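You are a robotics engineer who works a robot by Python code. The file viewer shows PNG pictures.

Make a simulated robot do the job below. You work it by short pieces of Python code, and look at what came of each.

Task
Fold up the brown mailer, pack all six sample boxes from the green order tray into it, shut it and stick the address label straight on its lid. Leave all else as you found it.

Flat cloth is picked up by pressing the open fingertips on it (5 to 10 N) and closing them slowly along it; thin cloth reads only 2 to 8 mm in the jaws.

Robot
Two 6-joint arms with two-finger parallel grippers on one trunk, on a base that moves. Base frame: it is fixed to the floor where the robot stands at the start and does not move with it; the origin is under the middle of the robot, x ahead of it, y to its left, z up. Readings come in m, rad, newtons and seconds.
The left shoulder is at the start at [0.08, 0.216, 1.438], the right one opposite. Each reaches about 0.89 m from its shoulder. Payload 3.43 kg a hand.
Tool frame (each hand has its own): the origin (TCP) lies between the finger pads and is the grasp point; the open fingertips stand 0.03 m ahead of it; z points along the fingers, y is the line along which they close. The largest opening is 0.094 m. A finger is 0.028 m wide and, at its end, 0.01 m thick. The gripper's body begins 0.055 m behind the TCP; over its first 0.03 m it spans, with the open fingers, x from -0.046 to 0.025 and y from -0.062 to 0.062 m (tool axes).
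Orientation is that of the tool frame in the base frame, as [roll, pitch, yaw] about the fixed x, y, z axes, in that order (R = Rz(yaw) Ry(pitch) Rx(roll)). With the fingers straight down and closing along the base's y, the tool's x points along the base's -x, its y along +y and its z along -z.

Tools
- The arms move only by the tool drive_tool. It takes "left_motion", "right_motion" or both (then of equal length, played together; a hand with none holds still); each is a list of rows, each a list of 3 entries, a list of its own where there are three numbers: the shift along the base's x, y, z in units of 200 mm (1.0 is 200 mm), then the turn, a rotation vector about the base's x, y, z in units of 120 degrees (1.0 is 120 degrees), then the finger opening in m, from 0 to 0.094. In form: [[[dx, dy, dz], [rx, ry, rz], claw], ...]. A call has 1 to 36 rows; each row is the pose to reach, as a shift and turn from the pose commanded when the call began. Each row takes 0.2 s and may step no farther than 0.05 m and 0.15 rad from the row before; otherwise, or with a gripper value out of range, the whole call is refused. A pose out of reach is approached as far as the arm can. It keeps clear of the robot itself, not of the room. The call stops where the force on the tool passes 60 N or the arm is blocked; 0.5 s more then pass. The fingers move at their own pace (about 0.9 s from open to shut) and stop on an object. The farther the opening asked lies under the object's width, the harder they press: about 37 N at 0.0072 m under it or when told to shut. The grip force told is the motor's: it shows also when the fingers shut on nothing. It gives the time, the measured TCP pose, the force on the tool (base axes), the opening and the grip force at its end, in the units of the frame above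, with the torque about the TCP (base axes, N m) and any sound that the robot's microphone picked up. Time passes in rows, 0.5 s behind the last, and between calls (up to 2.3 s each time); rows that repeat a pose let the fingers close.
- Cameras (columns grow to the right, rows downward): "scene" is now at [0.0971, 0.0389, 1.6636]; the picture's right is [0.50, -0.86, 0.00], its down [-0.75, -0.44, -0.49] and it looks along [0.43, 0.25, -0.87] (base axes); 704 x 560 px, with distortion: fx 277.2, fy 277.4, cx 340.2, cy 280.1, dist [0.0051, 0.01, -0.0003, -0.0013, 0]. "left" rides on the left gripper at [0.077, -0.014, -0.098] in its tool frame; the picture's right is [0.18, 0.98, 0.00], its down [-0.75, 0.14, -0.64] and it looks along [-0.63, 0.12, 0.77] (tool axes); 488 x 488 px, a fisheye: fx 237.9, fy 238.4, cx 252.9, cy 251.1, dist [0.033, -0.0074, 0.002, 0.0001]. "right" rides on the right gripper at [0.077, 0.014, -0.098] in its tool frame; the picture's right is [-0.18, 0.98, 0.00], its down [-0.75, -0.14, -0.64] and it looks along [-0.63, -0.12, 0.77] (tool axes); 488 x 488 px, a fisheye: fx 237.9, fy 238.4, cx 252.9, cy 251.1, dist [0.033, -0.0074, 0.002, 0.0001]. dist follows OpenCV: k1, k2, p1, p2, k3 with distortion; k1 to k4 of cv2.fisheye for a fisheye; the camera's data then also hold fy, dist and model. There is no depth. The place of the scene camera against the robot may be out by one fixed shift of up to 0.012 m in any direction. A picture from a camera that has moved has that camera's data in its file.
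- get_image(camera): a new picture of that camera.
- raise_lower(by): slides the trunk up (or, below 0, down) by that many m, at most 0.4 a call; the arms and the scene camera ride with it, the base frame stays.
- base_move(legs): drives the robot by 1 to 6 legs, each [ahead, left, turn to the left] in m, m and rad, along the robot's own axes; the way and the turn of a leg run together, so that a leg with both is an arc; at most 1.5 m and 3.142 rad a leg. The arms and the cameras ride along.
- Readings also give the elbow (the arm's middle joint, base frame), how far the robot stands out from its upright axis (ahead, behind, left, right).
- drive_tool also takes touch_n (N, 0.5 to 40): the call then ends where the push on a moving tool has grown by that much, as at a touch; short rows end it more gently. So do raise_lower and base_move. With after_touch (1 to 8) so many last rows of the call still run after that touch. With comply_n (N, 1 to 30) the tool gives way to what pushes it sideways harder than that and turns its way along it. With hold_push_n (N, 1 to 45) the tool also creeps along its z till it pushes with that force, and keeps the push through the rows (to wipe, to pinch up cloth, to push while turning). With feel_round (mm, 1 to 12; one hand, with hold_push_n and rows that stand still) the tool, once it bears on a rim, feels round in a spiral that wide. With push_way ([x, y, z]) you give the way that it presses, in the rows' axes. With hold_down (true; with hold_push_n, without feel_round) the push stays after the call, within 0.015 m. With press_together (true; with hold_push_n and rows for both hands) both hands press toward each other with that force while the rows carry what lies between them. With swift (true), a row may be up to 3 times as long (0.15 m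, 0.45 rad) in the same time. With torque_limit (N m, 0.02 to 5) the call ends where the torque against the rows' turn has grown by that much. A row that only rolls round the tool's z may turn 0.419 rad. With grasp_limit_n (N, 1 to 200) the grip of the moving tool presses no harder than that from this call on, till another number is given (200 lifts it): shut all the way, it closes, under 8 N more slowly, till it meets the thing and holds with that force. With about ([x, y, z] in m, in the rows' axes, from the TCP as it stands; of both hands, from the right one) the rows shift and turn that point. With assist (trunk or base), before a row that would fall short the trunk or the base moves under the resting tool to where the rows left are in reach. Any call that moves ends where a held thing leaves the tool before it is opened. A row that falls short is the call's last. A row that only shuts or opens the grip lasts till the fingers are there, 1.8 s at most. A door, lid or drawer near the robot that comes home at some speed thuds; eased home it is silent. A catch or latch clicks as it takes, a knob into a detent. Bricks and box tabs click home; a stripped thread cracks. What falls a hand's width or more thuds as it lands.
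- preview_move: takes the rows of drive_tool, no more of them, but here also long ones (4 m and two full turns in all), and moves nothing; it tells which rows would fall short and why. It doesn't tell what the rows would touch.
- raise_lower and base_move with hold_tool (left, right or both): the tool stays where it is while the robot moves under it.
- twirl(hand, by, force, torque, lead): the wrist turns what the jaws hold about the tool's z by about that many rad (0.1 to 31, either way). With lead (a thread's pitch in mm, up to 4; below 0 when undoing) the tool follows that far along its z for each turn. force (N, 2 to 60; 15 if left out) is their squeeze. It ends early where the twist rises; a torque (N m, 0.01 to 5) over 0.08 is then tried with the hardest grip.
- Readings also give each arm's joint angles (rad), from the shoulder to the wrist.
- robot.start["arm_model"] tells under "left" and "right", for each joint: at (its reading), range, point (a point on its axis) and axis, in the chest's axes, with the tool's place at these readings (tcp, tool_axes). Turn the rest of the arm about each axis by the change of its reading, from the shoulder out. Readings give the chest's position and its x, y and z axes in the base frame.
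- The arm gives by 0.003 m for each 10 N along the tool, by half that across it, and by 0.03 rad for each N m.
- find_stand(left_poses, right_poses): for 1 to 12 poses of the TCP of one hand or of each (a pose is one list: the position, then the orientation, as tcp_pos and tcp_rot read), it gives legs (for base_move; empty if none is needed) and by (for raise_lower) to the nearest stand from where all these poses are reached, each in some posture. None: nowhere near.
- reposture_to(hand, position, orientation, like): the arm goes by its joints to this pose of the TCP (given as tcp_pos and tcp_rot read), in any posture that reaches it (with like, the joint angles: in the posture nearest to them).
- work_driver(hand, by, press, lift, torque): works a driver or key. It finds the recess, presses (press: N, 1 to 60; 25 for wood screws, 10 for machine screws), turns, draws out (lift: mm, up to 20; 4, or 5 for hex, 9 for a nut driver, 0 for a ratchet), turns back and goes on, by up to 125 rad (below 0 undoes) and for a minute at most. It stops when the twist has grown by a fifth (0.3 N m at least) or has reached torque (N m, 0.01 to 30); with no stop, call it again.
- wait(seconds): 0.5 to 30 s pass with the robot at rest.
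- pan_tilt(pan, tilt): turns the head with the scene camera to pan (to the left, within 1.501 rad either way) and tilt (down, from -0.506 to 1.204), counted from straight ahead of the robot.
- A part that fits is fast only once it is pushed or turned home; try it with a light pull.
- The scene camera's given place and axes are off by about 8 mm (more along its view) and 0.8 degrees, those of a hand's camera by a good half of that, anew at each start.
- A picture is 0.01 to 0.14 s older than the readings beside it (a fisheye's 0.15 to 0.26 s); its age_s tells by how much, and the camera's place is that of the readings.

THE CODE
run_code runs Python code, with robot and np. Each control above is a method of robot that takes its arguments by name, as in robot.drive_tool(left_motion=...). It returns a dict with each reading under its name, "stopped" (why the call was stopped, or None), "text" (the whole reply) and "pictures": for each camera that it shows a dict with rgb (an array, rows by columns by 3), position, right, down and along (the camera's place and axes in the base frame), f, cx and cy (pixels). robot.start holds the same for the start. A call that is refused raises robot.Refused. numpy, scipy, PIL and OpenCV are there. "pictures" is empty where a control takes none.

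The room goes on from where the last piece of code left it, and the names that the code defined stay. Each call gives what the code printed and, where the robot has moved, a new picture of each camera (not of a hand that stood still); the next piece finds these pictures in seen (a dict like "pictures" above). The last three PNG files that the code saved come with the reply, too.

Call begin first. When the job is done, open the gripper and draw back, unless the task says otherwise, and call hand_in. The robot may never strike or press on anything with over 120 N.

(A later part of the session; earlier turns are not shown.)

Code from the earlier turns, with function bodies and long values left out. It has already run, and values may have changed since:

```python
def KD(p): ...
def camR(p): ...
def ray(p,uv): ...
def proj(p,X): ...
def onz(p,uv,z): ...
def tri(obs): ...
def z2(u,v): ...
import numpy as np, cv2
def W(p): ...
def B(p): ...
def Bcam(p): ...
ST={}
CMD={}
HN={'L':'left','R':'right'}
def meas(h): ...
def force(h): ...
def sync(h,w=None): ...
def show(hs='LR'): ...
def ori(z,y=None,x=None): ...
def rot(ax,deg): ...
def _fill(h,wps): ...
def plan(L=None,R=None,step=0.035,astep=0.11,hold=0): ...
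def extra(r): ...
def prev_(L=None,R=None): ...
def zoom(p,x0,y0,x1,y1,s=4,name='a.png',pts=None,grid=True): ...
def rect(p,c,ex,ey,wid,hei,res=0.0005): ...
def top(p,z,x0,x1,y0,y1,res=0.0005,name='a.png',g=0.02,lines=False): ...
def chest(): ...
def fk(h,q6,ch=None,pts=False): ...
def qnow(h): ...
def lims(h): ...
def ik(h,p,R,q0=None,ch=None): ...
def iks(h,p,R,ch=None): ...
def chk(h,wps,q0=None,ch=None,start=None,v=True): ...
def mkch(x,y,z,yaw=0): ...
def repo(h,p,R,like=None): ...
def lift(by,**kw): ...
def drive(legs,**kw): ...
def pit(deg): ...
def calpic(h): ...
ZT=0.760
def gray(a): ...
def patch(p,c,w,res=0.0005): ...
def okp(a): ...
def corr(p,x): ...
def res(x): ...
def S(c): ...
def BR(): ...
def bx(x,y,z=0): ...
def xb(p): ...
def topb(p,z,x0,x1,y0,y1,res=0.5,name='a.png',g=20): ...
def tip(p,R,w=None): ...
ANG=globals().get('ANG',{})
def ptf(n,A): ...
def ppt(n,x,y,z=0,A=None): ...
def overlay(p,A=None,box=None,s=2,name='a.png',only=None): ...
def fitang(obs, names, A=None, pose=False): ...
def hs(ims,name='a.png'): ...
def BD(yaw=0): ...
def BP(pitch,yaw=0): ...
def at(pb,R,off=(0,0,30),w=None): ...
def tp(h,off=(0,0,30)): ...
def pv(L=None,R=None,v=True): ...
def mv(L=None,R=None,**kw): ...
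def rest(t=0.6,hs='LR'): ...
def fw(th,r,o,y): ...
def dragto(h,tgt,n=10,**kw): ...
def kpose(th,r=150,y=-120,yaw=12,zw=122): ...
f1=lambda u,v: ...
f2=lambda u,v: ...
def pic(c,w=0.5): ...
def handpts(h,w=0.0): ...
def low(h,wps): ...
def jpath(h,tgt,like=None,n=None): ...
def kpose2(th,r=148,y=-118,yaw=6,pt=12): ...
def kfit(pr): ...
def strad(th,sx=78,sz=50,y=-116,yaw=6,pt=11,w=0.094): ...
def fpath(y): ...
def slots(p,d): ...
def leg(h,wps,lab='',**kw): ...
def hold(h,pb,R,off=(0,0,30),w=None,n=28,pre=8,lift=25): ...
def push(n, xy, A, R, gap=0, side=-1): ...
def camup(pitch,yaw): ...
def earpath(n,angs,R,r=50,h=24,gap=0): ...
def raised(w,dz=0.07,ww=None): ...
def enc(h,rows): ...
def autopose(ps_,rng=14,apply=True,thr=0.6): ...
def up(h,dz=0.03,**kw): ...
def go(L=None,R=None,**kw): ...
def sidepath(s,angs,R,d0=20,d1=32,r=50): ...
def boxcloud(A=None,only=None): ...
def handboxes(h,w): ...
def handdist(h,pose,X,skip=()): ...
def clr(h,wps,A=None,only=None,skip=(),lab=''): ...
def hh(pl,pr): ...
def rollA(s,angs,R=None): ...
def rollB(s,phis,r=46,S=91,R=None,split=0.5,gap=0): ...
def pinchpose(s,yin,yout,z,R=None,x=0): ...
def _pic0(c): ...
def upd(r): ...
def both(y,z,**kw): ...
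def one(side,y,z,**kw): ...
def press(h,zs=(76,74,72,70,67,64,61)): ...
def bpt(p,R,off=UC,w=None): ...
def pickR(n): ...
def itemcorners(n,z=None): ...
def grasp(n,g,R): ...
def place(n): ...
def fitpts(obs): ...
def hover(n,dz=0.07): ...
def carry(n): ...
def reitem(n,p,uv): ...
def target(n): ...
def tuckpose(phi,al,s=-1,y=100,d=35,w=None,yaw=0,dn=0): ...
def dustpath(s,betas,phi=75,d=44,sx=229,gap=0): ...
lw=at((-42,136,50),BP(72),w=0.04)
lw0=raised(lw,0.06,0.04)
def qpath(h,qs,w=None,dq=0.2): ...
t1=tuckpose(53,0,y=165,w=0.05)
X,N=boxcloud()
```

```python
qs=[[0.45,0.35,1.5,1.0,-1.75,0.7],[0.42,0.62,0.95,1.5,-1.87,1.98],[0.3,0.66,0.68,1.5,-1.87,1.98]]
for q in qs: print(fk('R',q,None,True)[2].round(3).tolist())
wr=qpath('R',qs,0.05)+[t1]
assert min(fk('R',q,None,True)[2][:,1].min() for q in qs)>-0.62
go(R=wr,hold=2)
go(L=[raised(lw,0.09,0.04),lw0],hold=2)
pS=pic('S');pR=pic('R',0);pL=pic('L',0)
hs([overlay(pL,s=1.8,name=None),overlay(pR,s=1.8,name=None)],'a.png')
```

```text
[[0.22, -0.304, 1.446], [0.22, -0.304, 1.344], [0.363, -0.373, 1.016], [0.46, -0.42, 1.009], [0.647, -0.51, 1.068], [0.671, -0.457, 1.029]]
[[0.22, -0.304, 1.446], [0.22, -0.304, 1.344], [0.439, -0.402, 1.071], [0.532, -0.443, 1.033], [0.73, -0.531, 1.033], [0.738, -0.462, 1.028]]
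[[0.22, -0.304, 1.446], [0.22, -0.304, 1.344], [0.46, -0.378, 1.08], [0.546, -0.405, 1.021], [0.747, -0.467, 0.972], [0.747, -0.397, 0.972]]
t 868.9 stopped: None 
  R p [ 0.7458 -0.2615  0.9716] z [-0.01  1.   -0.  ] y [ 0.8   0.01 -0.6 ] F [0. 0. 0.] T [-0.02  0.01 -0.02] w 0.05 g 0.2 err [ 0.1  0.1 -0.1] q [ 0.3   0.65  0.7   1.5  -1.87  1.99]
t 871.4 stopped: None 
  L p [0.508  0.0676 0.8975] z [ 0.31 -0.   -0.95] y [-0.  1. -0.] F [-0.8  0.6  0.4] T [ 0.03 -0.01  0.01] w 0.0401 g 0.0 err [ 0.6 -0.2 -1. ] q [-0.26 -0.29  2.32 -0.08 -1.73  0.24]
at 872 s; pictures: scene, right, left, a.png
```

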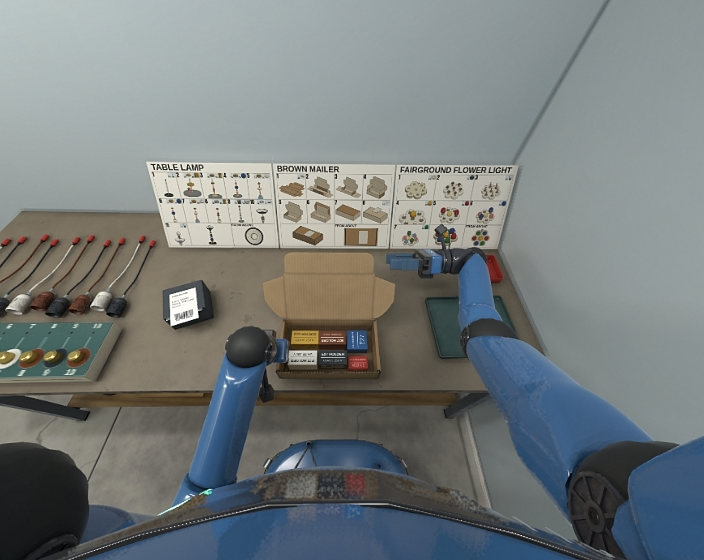

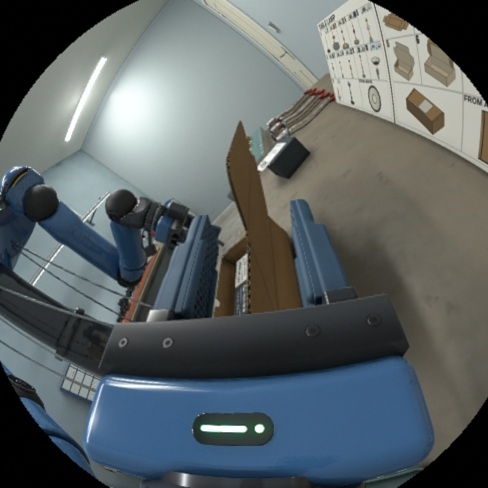

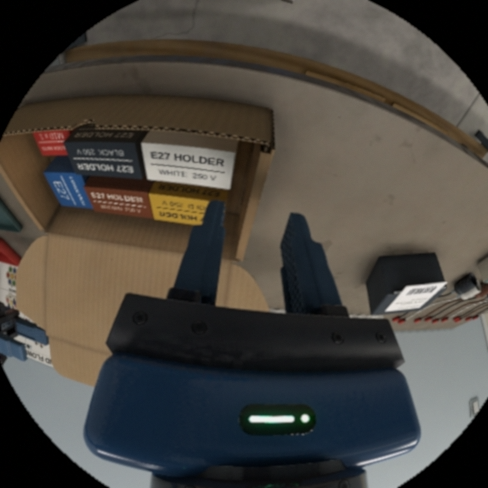

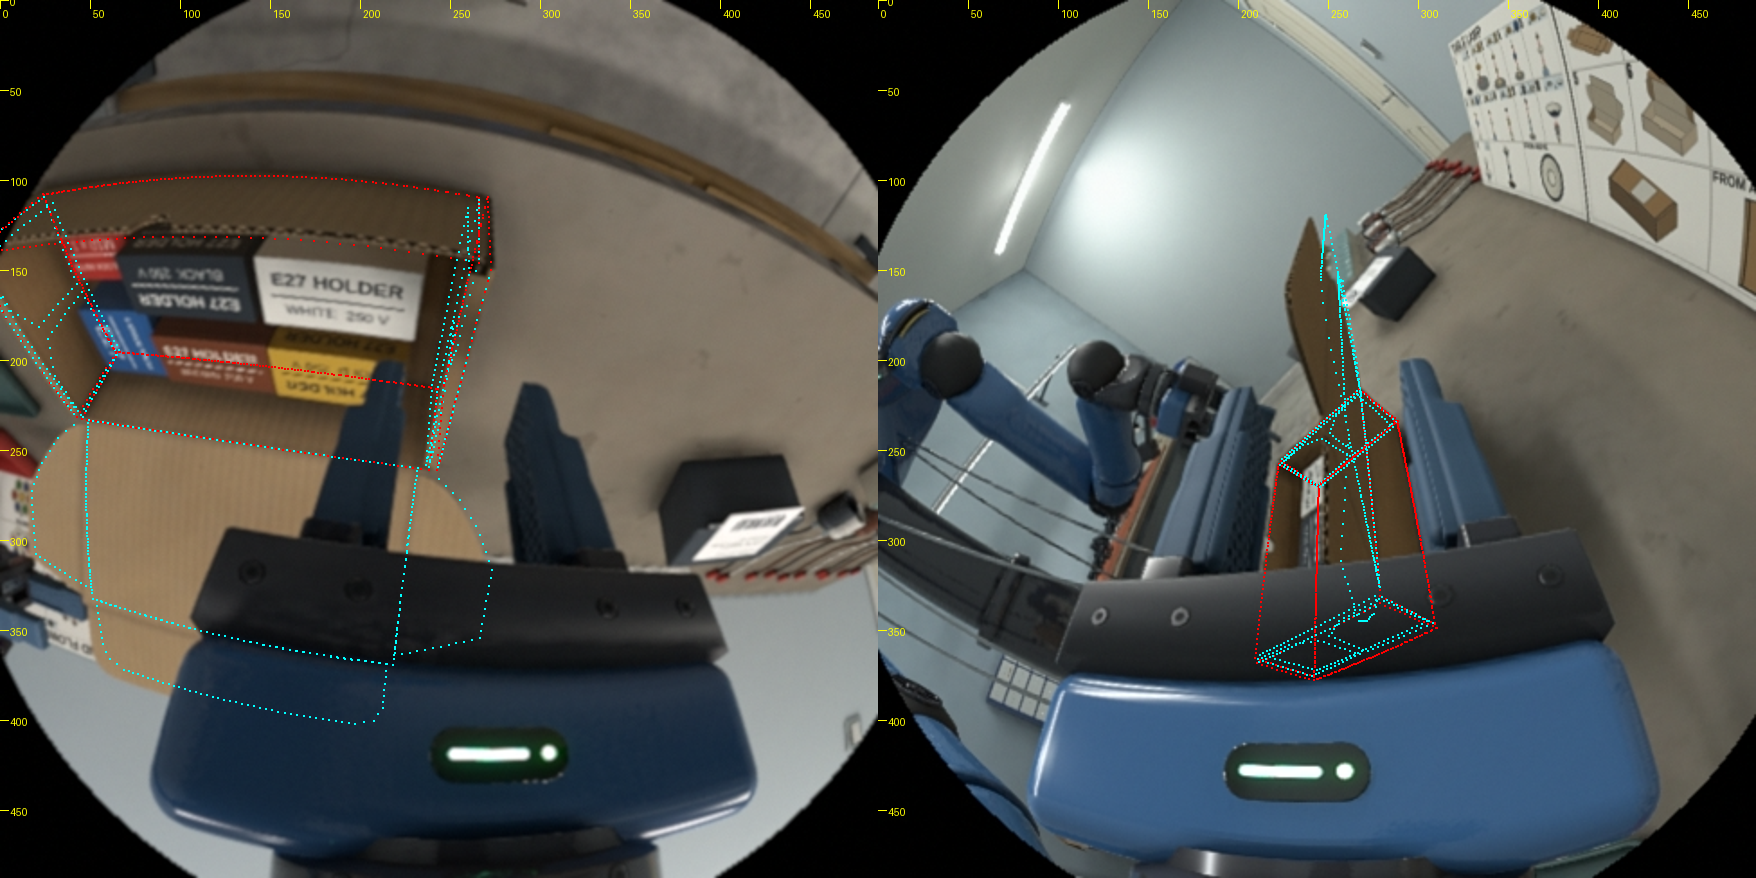

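```python
A1=dict(ANG,lid=-31.5,Dr=3)
hs([zoom(pR,190,100,330,330,4.5,None),overlay(pR,A1,(190,100,330,330),4.5,None,only=['lid','T','Dr','K'])],'a.png')
hs([overlay(pS,A1,(250,240,410,390),5,None,only=['lid','T','Dr','Dl','K','F']),overlay(pL,A1,(0,80,300,400),2.8,None,only=['lid','T','Dr','Dl','K','F'])],'b.png')
```

```text
at 872 s; pictures: a.png, b.png
```

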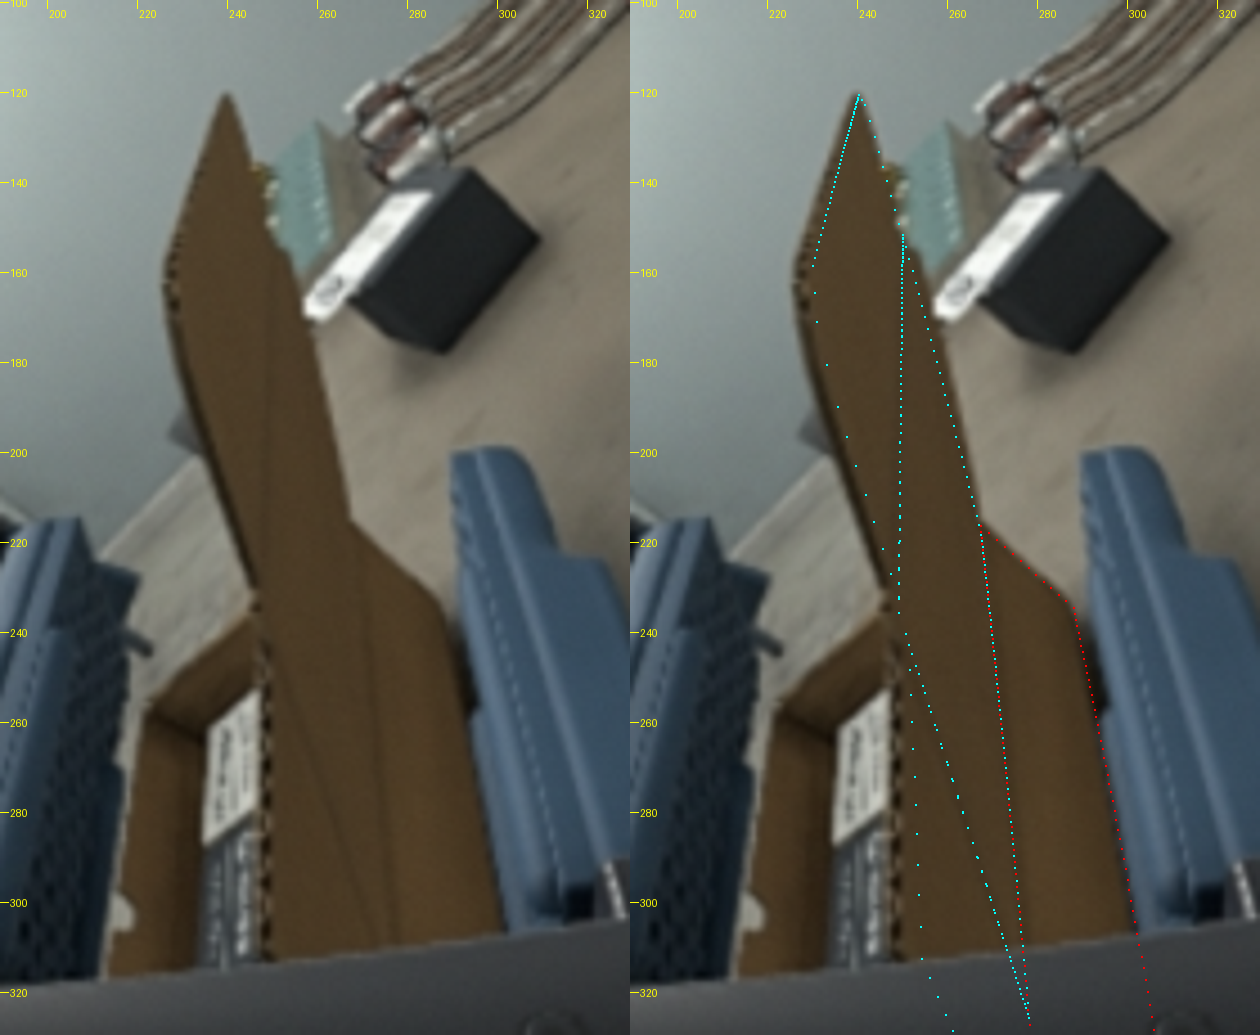

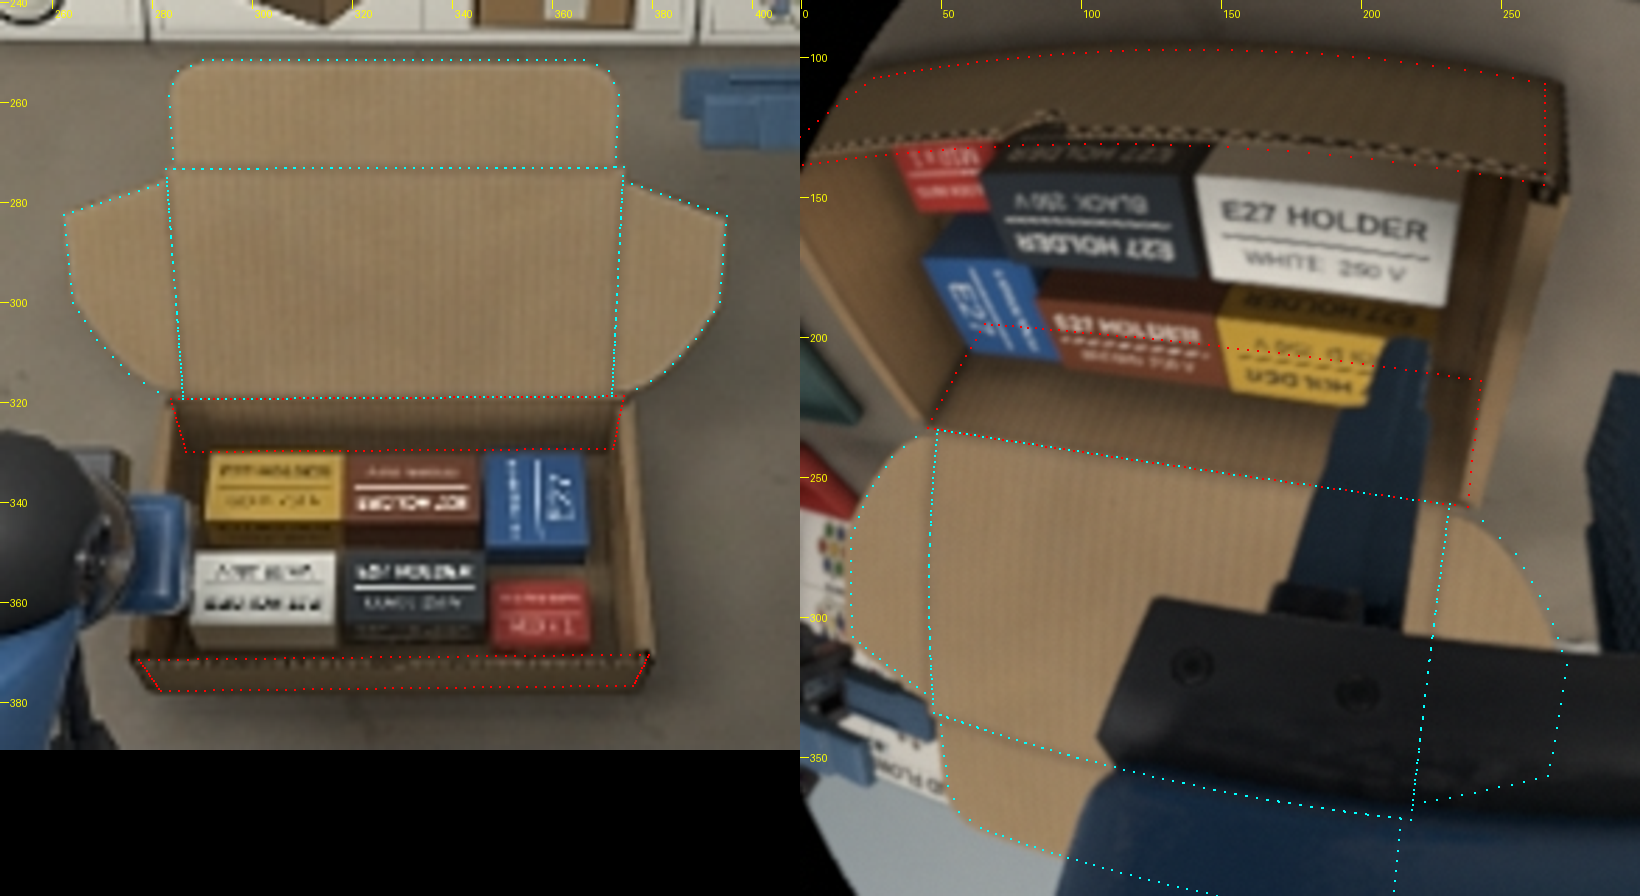

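```python
ANG.update(lid=-31,Dr=3,F=86)
lw=at((-42,136,54),BP(72),w=0.03)
go(L=[raised(lw,0.03,0.03)],hold=2,quiet=True)
go(L=[lw],step=0.01,touch_n=3)
go(L=[(None,None,0.0)],hold=5,grasp_limit_n=18)
go(R=[tuckpose(57,0,y=150,w=0.04),tuckpose(57,0,y=98,w=0.04)],step=0.015,hold=2)
pR=pic('R');pL=pic('L',0)
hs([overlay(pL,s=1.8,name=None),overlay(pR,s=1.8,name=None,only=['lid','T','Dr','K'])],'a.png')
```

```text
t 874.7 stopped: None 
  L p [0.5069 0.0671 0.8431] z [ 0.31 -0.   -0.95] y [-0.  1. -0.] F [-0.4  0.5  0.8] T [0.01 0.03 0.  ] w 0.0301 g 0.1 err [-0.5 -0.7  0.6] q [-0.26 -0.33  2.18 -0.08 -1.54  0.26]
t 877.3 stopped: None 
  L p [0.5072 0.0674 0.8429] z [ 0.31  0.   -0.95] y [-0.01  1.    0.  ] F [-0.5  1.3  0.6] T [ 0.03  0.01 -0.03] w 0.0087 g 24.3 err [-0.1 -0.4  0.4] q [-0.26 -0.33  2.17 -0.08 -1.54  0.25]
t 879.4 stopped: None 
  R p [ 0.7343 -0.196   0.9788] z [-0.01  1.    0.  ] y [ 0.84  0.01 -0.55] F [ 0.  -0.2 -0.1] T [-0.03  0.    0.02] w 0.0398 g 0.0 err [-0.6 -1.5 -0.1] q [ 0.18  0.52  0.95  1.56 -1.76  2.05]
at 880 s; pictures: scene, right, left, a.png
```

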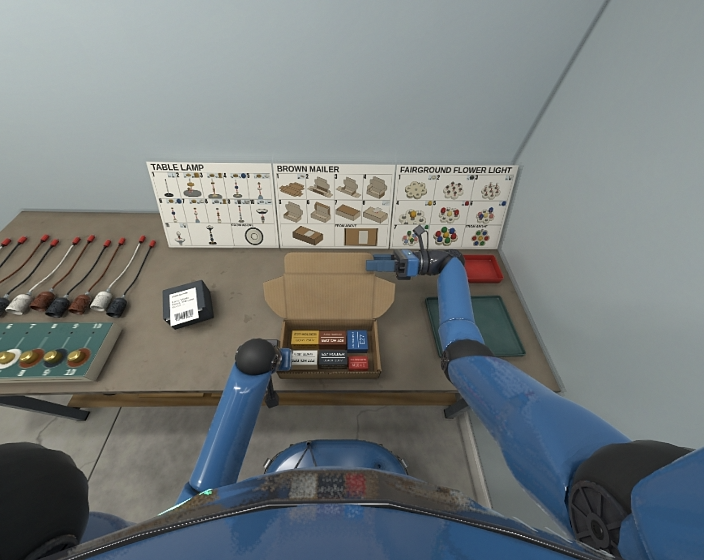

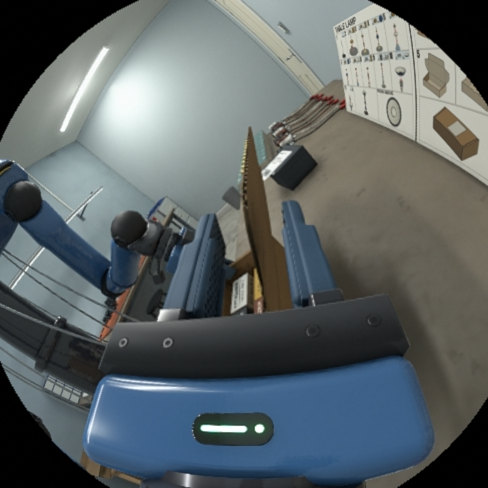

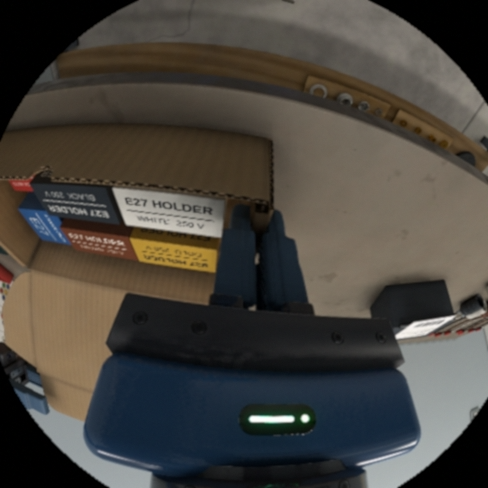

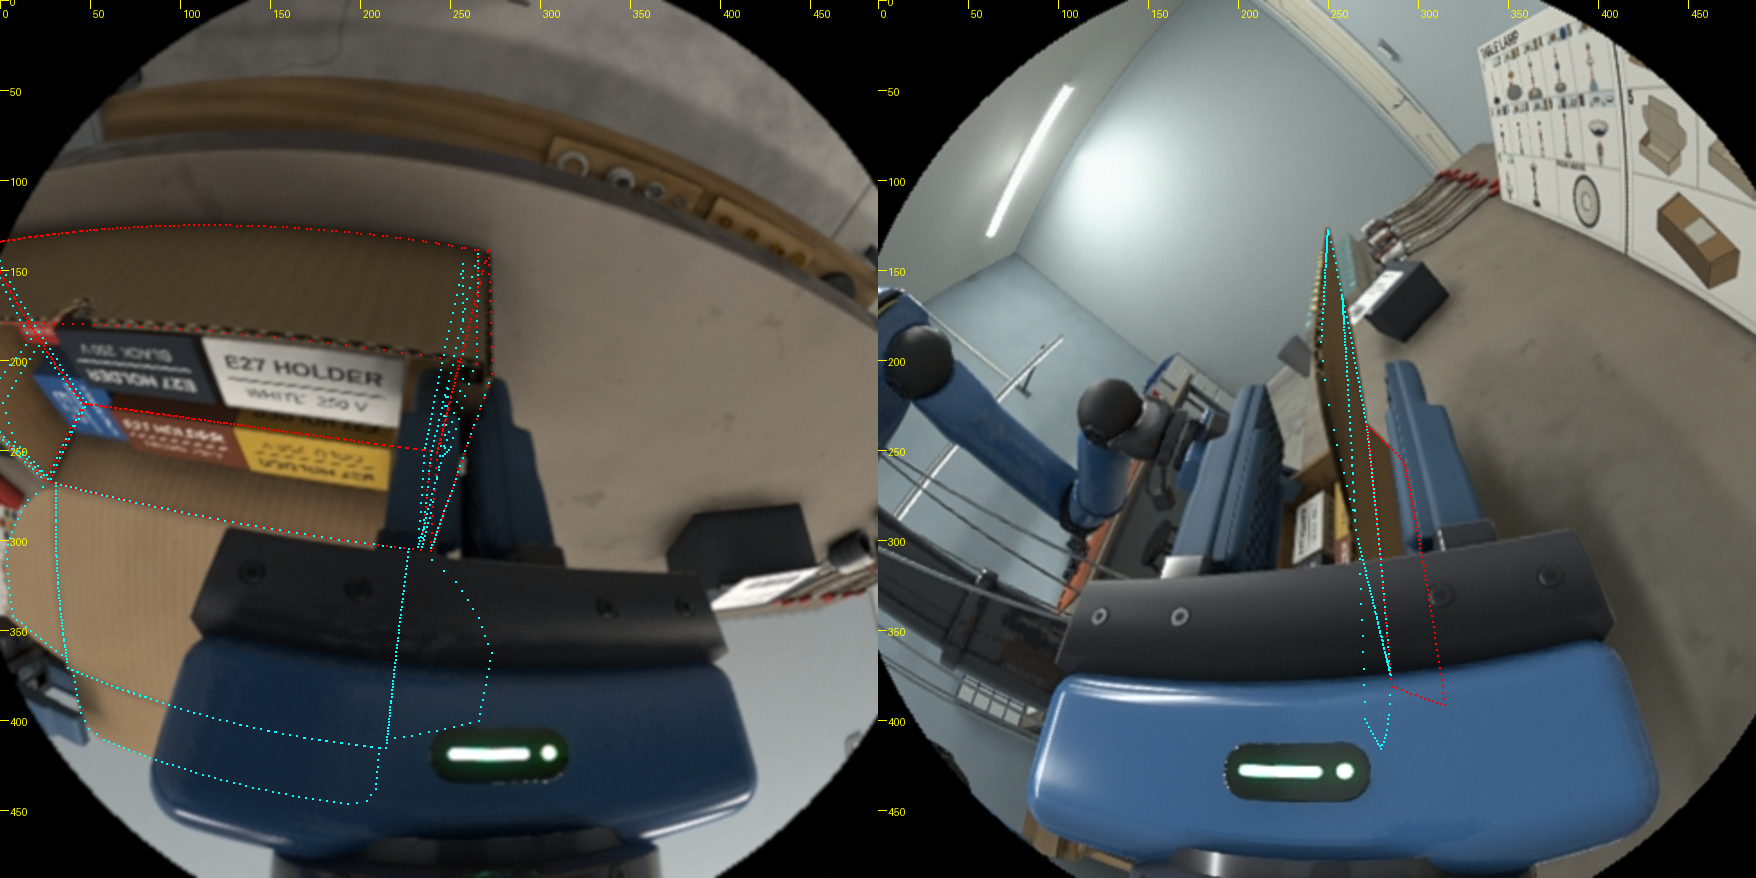

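```python
def ck(h,pose,phi,al,only=('lid','Dr','Dl','K','F','Br','Bl'),**A):
    X,N=boxcloud(dict(lid=phi-ANG['K'],T=al,**A),only);d=handdist(h,pose,X);return round(float(d[0]),1),d[1],str(N[d[2]])
for yy in(98,90):
    print(yy,[ck('R',tuckpose(ph,al,y=yy,w=0.003),ph,al) for ph,al in((57,0),(62,30),(68,60),(75,90),(75,120),(75,130))])
go(R=[(None,None,0.0)],hold=5,grasp_limit_n=200)
for ph,al in((60,15),(62,30),(65,45),(68,60)):
    leg('R',[tuckpose(ph,al,y=98)],str((ph,al)),astep=0.07)
ANG.update(lid=68-ANG['K'],T=60)
pS=pic('S');pR=pic('R',0);pL=pic('L',0);show()
hs([overlay(pL,s=1.8,name=None,only=['lid','T','Dr','Dl','K','F']),overlay(pR,s=1.8,name=None,only=['lid','T','Dr','K'])],'a.png')
```

```text
98 [(16.5, 'block', 'Dr'), (11.6, 'block', 'Dr'), (4.0, 'block', 'Dr'), (5.9, 'body', 'Dr'), (-3.9, 'body', 'Dr'), (-3.9, 'body', 'Dr')]
90 [(13.9, 'block', 'Dr'), (9.6, 'block', 'Dr'), (1.9, 'block', 'Dr'), (3.5, 'block', 'Dr'), (-11.9, 'body', 'Dr'), (-11.9, 'body', 'Dr')]
t 882.3 stopped: None 
  R p [ 0.7348 -0.1944  0.9795] z [-0.  1.  0.] y [ 0.84  0.   -0.55] F [-0.1  0.2 -0.8] T [-0.13  0.01 -0.16] w 0.0019 g 37.0 err [-0.1  0.2  0.6] q [ 0.18  0.52  0.96  1.55 -1.76  2.06]
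(60, 15) F [ 0.8 -0.2  2.8] err [-0.5  0.7 -0.1] other F [-0.   0.2  1.5]
(62, 30) F [0.2 0.  3.8] err [-0.8 -0.2  1.2] other F [ 0.9 -0.1  0.5]
(65, 45) F [-0.2 -0.6  4.4] err [-1.6 -0.8  1.3] other F [-0.3 -0.5  0.8]
(68, 60) F [ 0.1 -0.9  6. ] err [-1.7  0.5  0.4] other F [0.3 1.3 1. ]
t 889.6 stopped: None 
  L p [0.507  0.0675 0.8429] z [ 0.31 -0.   -0.95] y [-0.01  1.   -0.  ] F [ 0.8 -0.2  0.6] T [ 0.02 -0.02  0.03] w 0.0087 g 24.9 err [-0.3 -0.3  0.4] q [-0.26 -0.33  2.17 -0.08 -1.54  0.26]
  R p [ 0.6679 -0.1946  0.9904] z [-0.  1.  0.] y [ 0.79 -0.    0.61] F [ 1.5 -0.5  5.9] T [ 0.05  0.12 -0.09] w 0.0019 g 36.7 err [-1.7  0.5  0.4] q [ 0.21  0.3   1.34  1.59 -1.78  0.98]
at 890 s; pictures: scene, right, a.png
```

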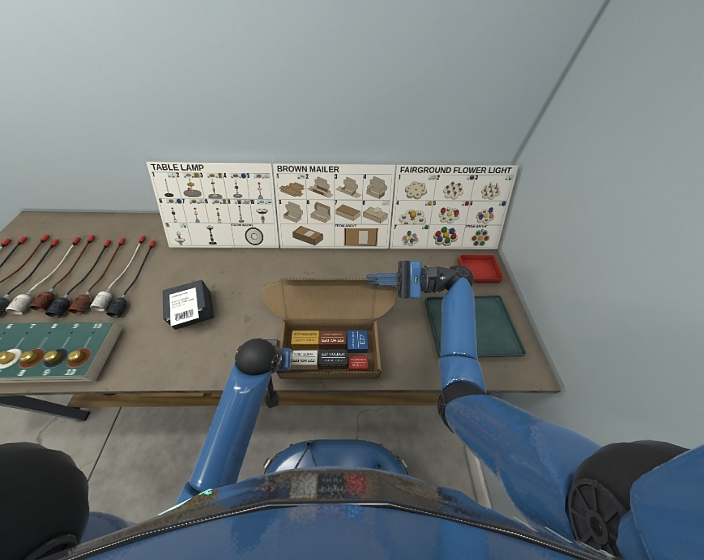

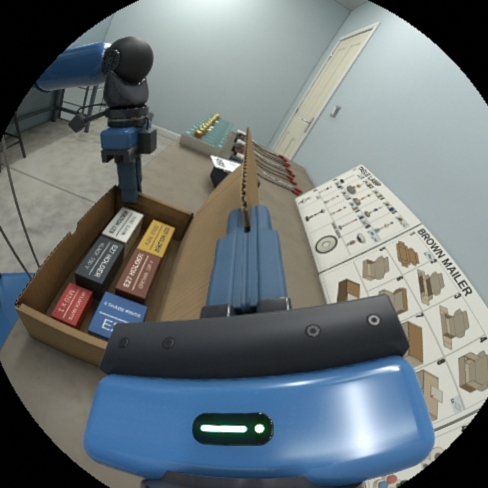

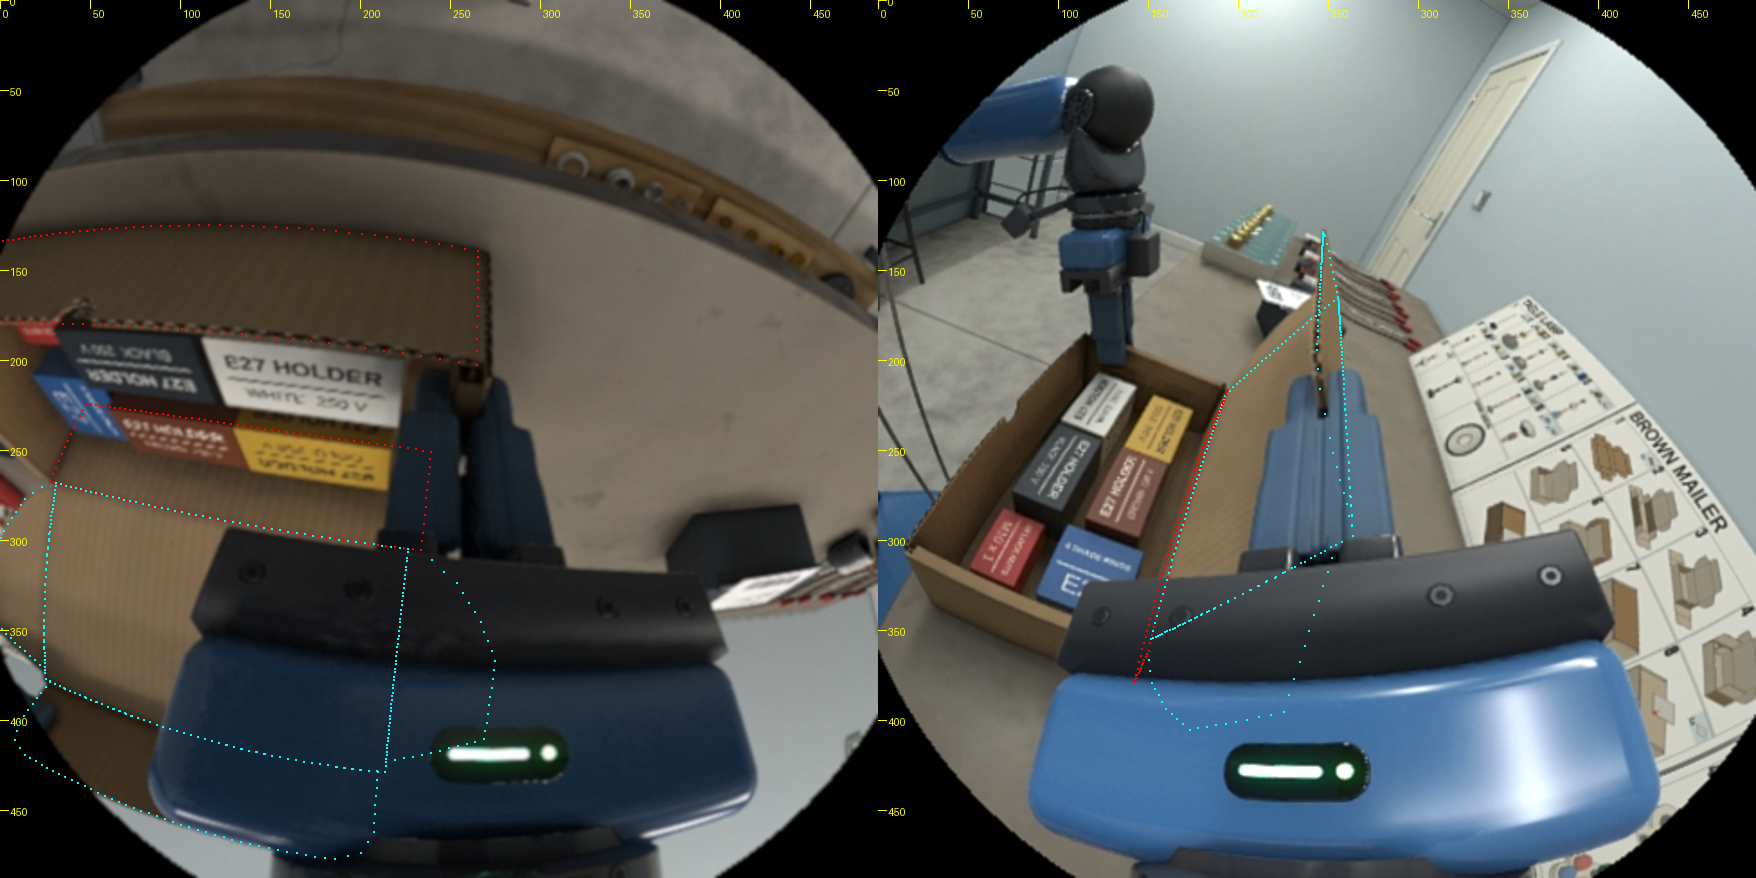

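```python
def tmom(h,ph,al):
    A=dict(ANG,lid=ph-ANG['K'],T=al);H=bx(*ppt('lid',286,0,0,A));H2=bx(*ppt('lid',141,0,0,A));p,R=meas(h);F=force(h);T=B(ST['r'][HN[h]+'_ft_torque']);ey=BR()@[0,1,0]
    return round(float((T+np.cross(p-H,F))@ey),3),round(float((T+np.cross(p-H2,F))@ey),3)
print(tmom('R',68,60))
for ph,al in((72,75),(75,90),(75,100),(75,110),(75,118)):
    leg('R',[tuckpose(ph,al,y=98)],str((ph,al)),astep=0.07);print('   M',tmom('R',ph,al))
ANG.update(lid=75-ANG['K'],T=118)
pS=pic('S');pR=pic('R',0);pL=pic('L',0);show()
hs([overlay(pS,None,(250,240,450,390),4.5,None,only=['lid','T','Dr','Dl','K','F']),overlay(pR,s=1.8,name=None,only=['lid','T','Dr','K'])],'a.png')
for ph,al in((75,108),(75,98),(75,88),(75,80)):
    leg('R',[tuckpose(ph,al,y=98)],str((ph,al)),astep=0.07);print('   M',tmom('R',ph,al))
ANG.update(T=80)
```

```text
(0.298, 0.185)
(72, 75) F [0.3 1.1 4. ] err [-0.1 -0.4  1.2] other F [-0.9  0.1  0.9]
   M (0.234, 0.093)
(75, 90) F [0.4 0.9 4. ] err [-1.1  0.1  0.9] other F [ 0.1 -0.9  1.1]
   M (0.213, 0.121)
(75, 100) F [-0.2 -0.4  4.3] err [0.2 0.1 0.8] other F [ 0.   0.  -0.1]
   M (0.271, 0.086)
(75, 110) F [-0.2  1.2  4.6] err [-0.6  0.3  1.9] other F [-0.7  0.9  0.1]
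   M (0.252, 0.048)
(75, 118) F [0.8 0.5 7.9] err [-0.7 -1.   0.9] other F [0.2 0.  0.9]
   M (0.366, 0.18)
t 897.2 stopped: None 
  L p [0.507  0.0675 0.8429] z [ 0.31 -0.   -0.95] y [-0.01  1.   -0.  ] F [0.2 0.6 0.5] T [-0.03  0.    0.05] w 0.0087 g 24.3 err [-0.3 -0.3  0.4] q [-0.26 -0.33  2.17 -0.08 -1.54  0.26]
  R p [ 0.6395 -0.1963  0.961 ] z [-0.01  1.    0.  ] y [-0.22 -0.    0.98] F [-0.5  0.4  6.4] T [0.22 0.09 0.02] w 0.0019 g 37.5 err [-0.7 -1.   0.9] q [ 0.23  0.22  1.36  1.58 -1.8  -0.22]
(75, 108) F [0.6 1.9 4.6] err [-0.8 -1.   1.3] other F [0.7 0.5 0.4]
   M (0.166, 0.085)
(75, 98) F [1.2 0.1 3.2] err [ 0.3 -0.3  1.8] other F [-0.8  0.7  0.3]
   M (0.084, 0.138)
(75, 88) F [0.  0.1 3.8] err [ 0.3 -0.5  1.1] other F [-0.4  0.3  0.7]
   M (0.015, -0.121)
(75, 80) F [1.6 0.3 3.2] err [-0.7 -1.   2.6] other F [-1.6  0.3  0.6]
   M (-0.021, 0.077)
at 903 s; pictures: scene, right, a.png
```

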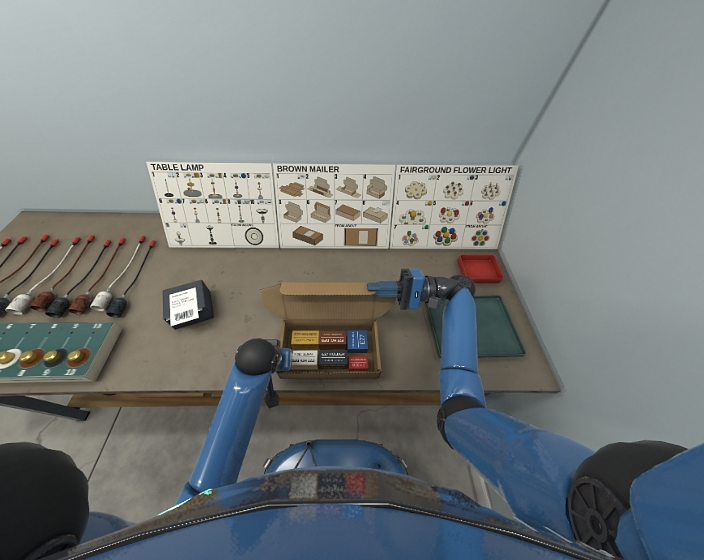

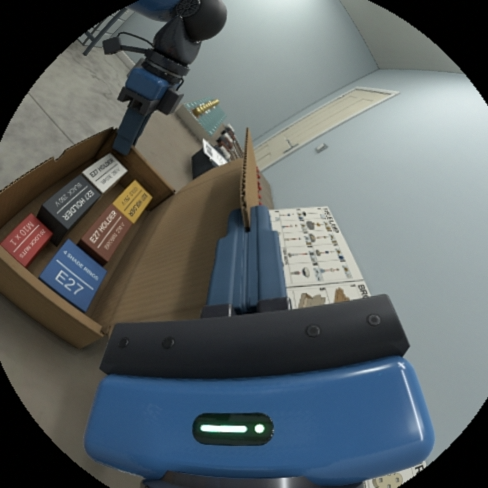

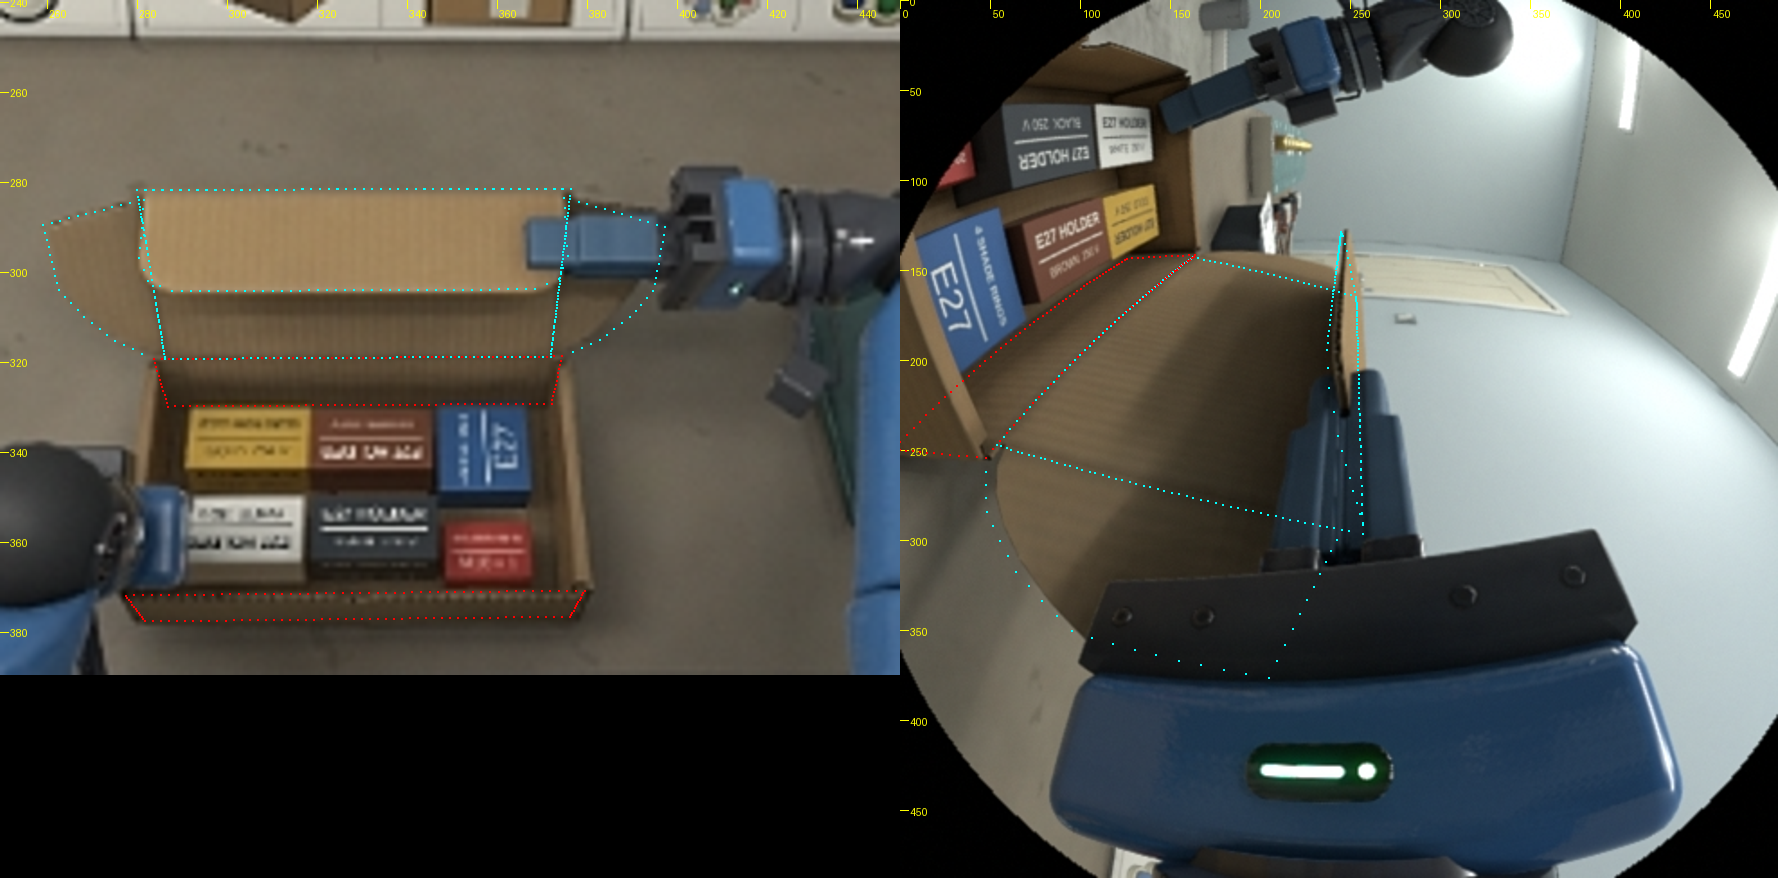

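```python
go(L=[(None,None,0.028)],hold=3,quiet=True,grasp_limit_n=200)
up('L',0.06)
go(L=[(None,None,0.0)],hold=1,quiet=True)
dp=dustpath(1,range(0,141,10))
d0=dustpath(1,[-10],gap=15)[0];d0=(d0[0],d0[1],0.0)
print(d0[0],d0[1].round(2))
for q in iks('L',d0[0],d0[1]): 
    print(q.round(2)); chk('L',dp,q,start=d0)
for b,w in zip(range(0,141,10),dp):
    X,N=boxcloud(dict(Dl=b),('lid','T','K','Bl'));d=handdist('L',(w[0],w[1],0),X);X2,_=boxcloud(dict(Dl=b),('Dl',));d2=handdist('L',(w[0],w[1],0),X2,skip=('tip+','tip-'))
    print(b,xb(w[0]+w[1][:,2]*0.03).round(0),round(d[0],1),d[1],N[d[2]],round(d2[0],1),d2[1],'minz',(low('L',[w])[-50:,2].min()-ZT).round(3))
```

```text
[0.6872 0.1269 0.9154] [[ 0.04 -0.99  0.1 ]
 [-0.37 -0.11 -0.92]
 [ 0.93  0.   -0.37]]
[ 0.4   0.38  1.23 -1.96  1.85 -1.65]
L maxerr 0.0000 at 0 / 15 qmin [ 0.27 -0.19  1.32 -2.04  1.33 -1.62] qmax [ 0.48  0.32  1.98 -1.93  1.89 -1.23] end [ 0.27 -0.18  1.96 -2.04  1.33 -1.23] elbow minz 0.978 maxdq 0.08
[ 0.4   0.38  1.23  1.18 -1.85  1.49]
L maxerr 0.0000 at 0 / 15 qmin [ 0.27 -0.19  1.32  1.11 -1.89  1.52] qmax [ 0.48  0.32  1.98  1.21 -1.33  1.91] end [ 0.27 -0.18  1.96  1.11 -1.33  1.91] elbow minz 0.978 maxdq 0.08
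0 [112. 172. 150.] 37.7 tip+ lid 1.9 f+ minz 0.172
10 [105. 173. 151.] 39.6 tip+ lid 3.7 f+ minz 0.174
20 [ 97. 174. 153.] 41.1 tip+ lid 5.8 f+ minz 0.176
30 [ 90. 173. 155.] 41.8 tip- lid 8.4 f+ minz 0.178
40 [ 82. 170. 157.] 41.8 tip- lid 11.0 f+ minz 0.18
50 [ 75. 166. 159.] 41.0 tip- lid 13.7 f+ minz 0.182
60 [ 69. 161. 161.] 40.2 tip- lid 16.2 f+ minz 0.184
70 [ 63. 154. 163.] 39.4 tip- lid 18.5 f+ minz 0.185
80 [ 59. 147. 164.] 38.6 tip- lid 20.5 f+ minz 0.186
90 [ 57. 138. 164.] 38.0 tip- lid 22.1 f+ minz 0.187
100 [ 56. 129. 165.] 37.2 tip- lid 23.5 f+ minz 0.187
110 [ 57. 120. 164.] 35.4 tip- lid 24.6 f+ minz 0.187
120 [ 59. 111. 164.] 33.0 tip- lid 25.4 f+ minz 0.186
130 [ 63. 103. 163.] 28.7 tip- lid 25.7 f- minz 0.185
140 [ 67.  98. 161.] 24.7 tip- lid 24.4 f- minz 0.184
at 906 s; pictures: scene, left
```

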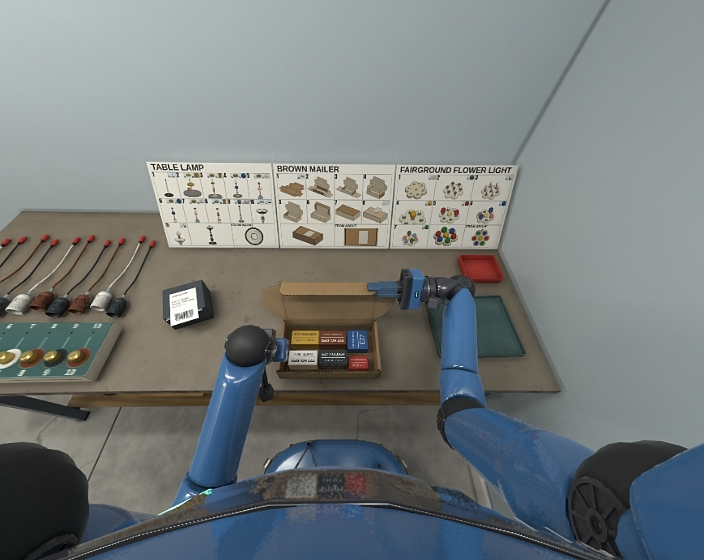

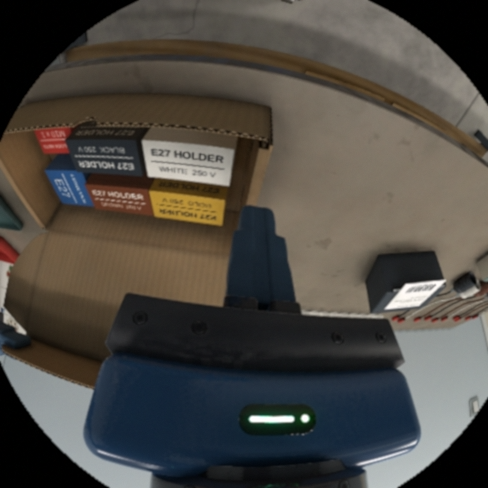

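```python
DISP=np.array([(x,y,z) for x in np.arange(0.60,0.83,0.01) for y in np.arange(0.30,0.49,0.01) for z in (0.80,0.85)])
def clrd(h,wps):
    rows=plan(**{h:wps},step=0.02,astep=0.1)[h];d=min(handdist(h,q,DISP)[0] for q in rows);print('  dispenser clr %.0f'%d);return d
dA=(d0[0]+np.array([0.01,0.06,0.03]),d0[1],0.0)
qA,e=ik('L',dA[0],dA[1],[0.4,0.38,1.23,1.18,-1.85,1.49]);print(qA.round(2),e)
wl=qpath('L',[[0.3,-0.15,2.25,0.1,-1.75,0.3],[0.55,0.2,1.7,0.8,-1.8,1.0],qA],0.0)+[d0]
c=clr('L',wl);c2=clrd('L',wl);chk('L',wl)
if c>10 and c2>25:
    go(L=wl,hold=2)
    pS=pic('S');pL=pic('L',0)
    hs([overlay(pS,None,(200,240,450,390),3.6,None,only=['lid','T','Dr','Dl','K','F']),overlay(pL,s=1.8,name=None,only=['lid','T','Dl','K','F','Sl'])],'a.png')
```

```text
[ 0.5   0.49  1.15  1.18 -1.95  1.48] 5.6555604070504615e-11
  clr  L 10.7 f+ Dl row 58 / 59 | over bench minz 105
  dispenser clr 64
L maxerr 0.0000 at 4 / 22 qmin [-0.16 -0.26  1.15 -0.05 -1.95  0.25] qmax [ 0.55  0.49  2.32  1.18 -1.75  1.49] end [ 0.4   0.38  1.23  1.18 -1.85  1.49] elbow minz 0.978 maxdq 0.1
t 912.4 stopped: None 
  L p [0.6863 0.1267 0.9152] z [ 0.1  -0.92 -0.38] y [-0.99 -0.11  0.  ] F [-0.4 -0.5 -0.1] T [ 0.02  0.04 -0.01] w 0.0 g 28.7 err [-0.8 -0.2 -0.2] q [ 0.4   0.37  1.23  1.18 -1.85  1.49]
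at 913 s; pictures: scene, left, a.png
```

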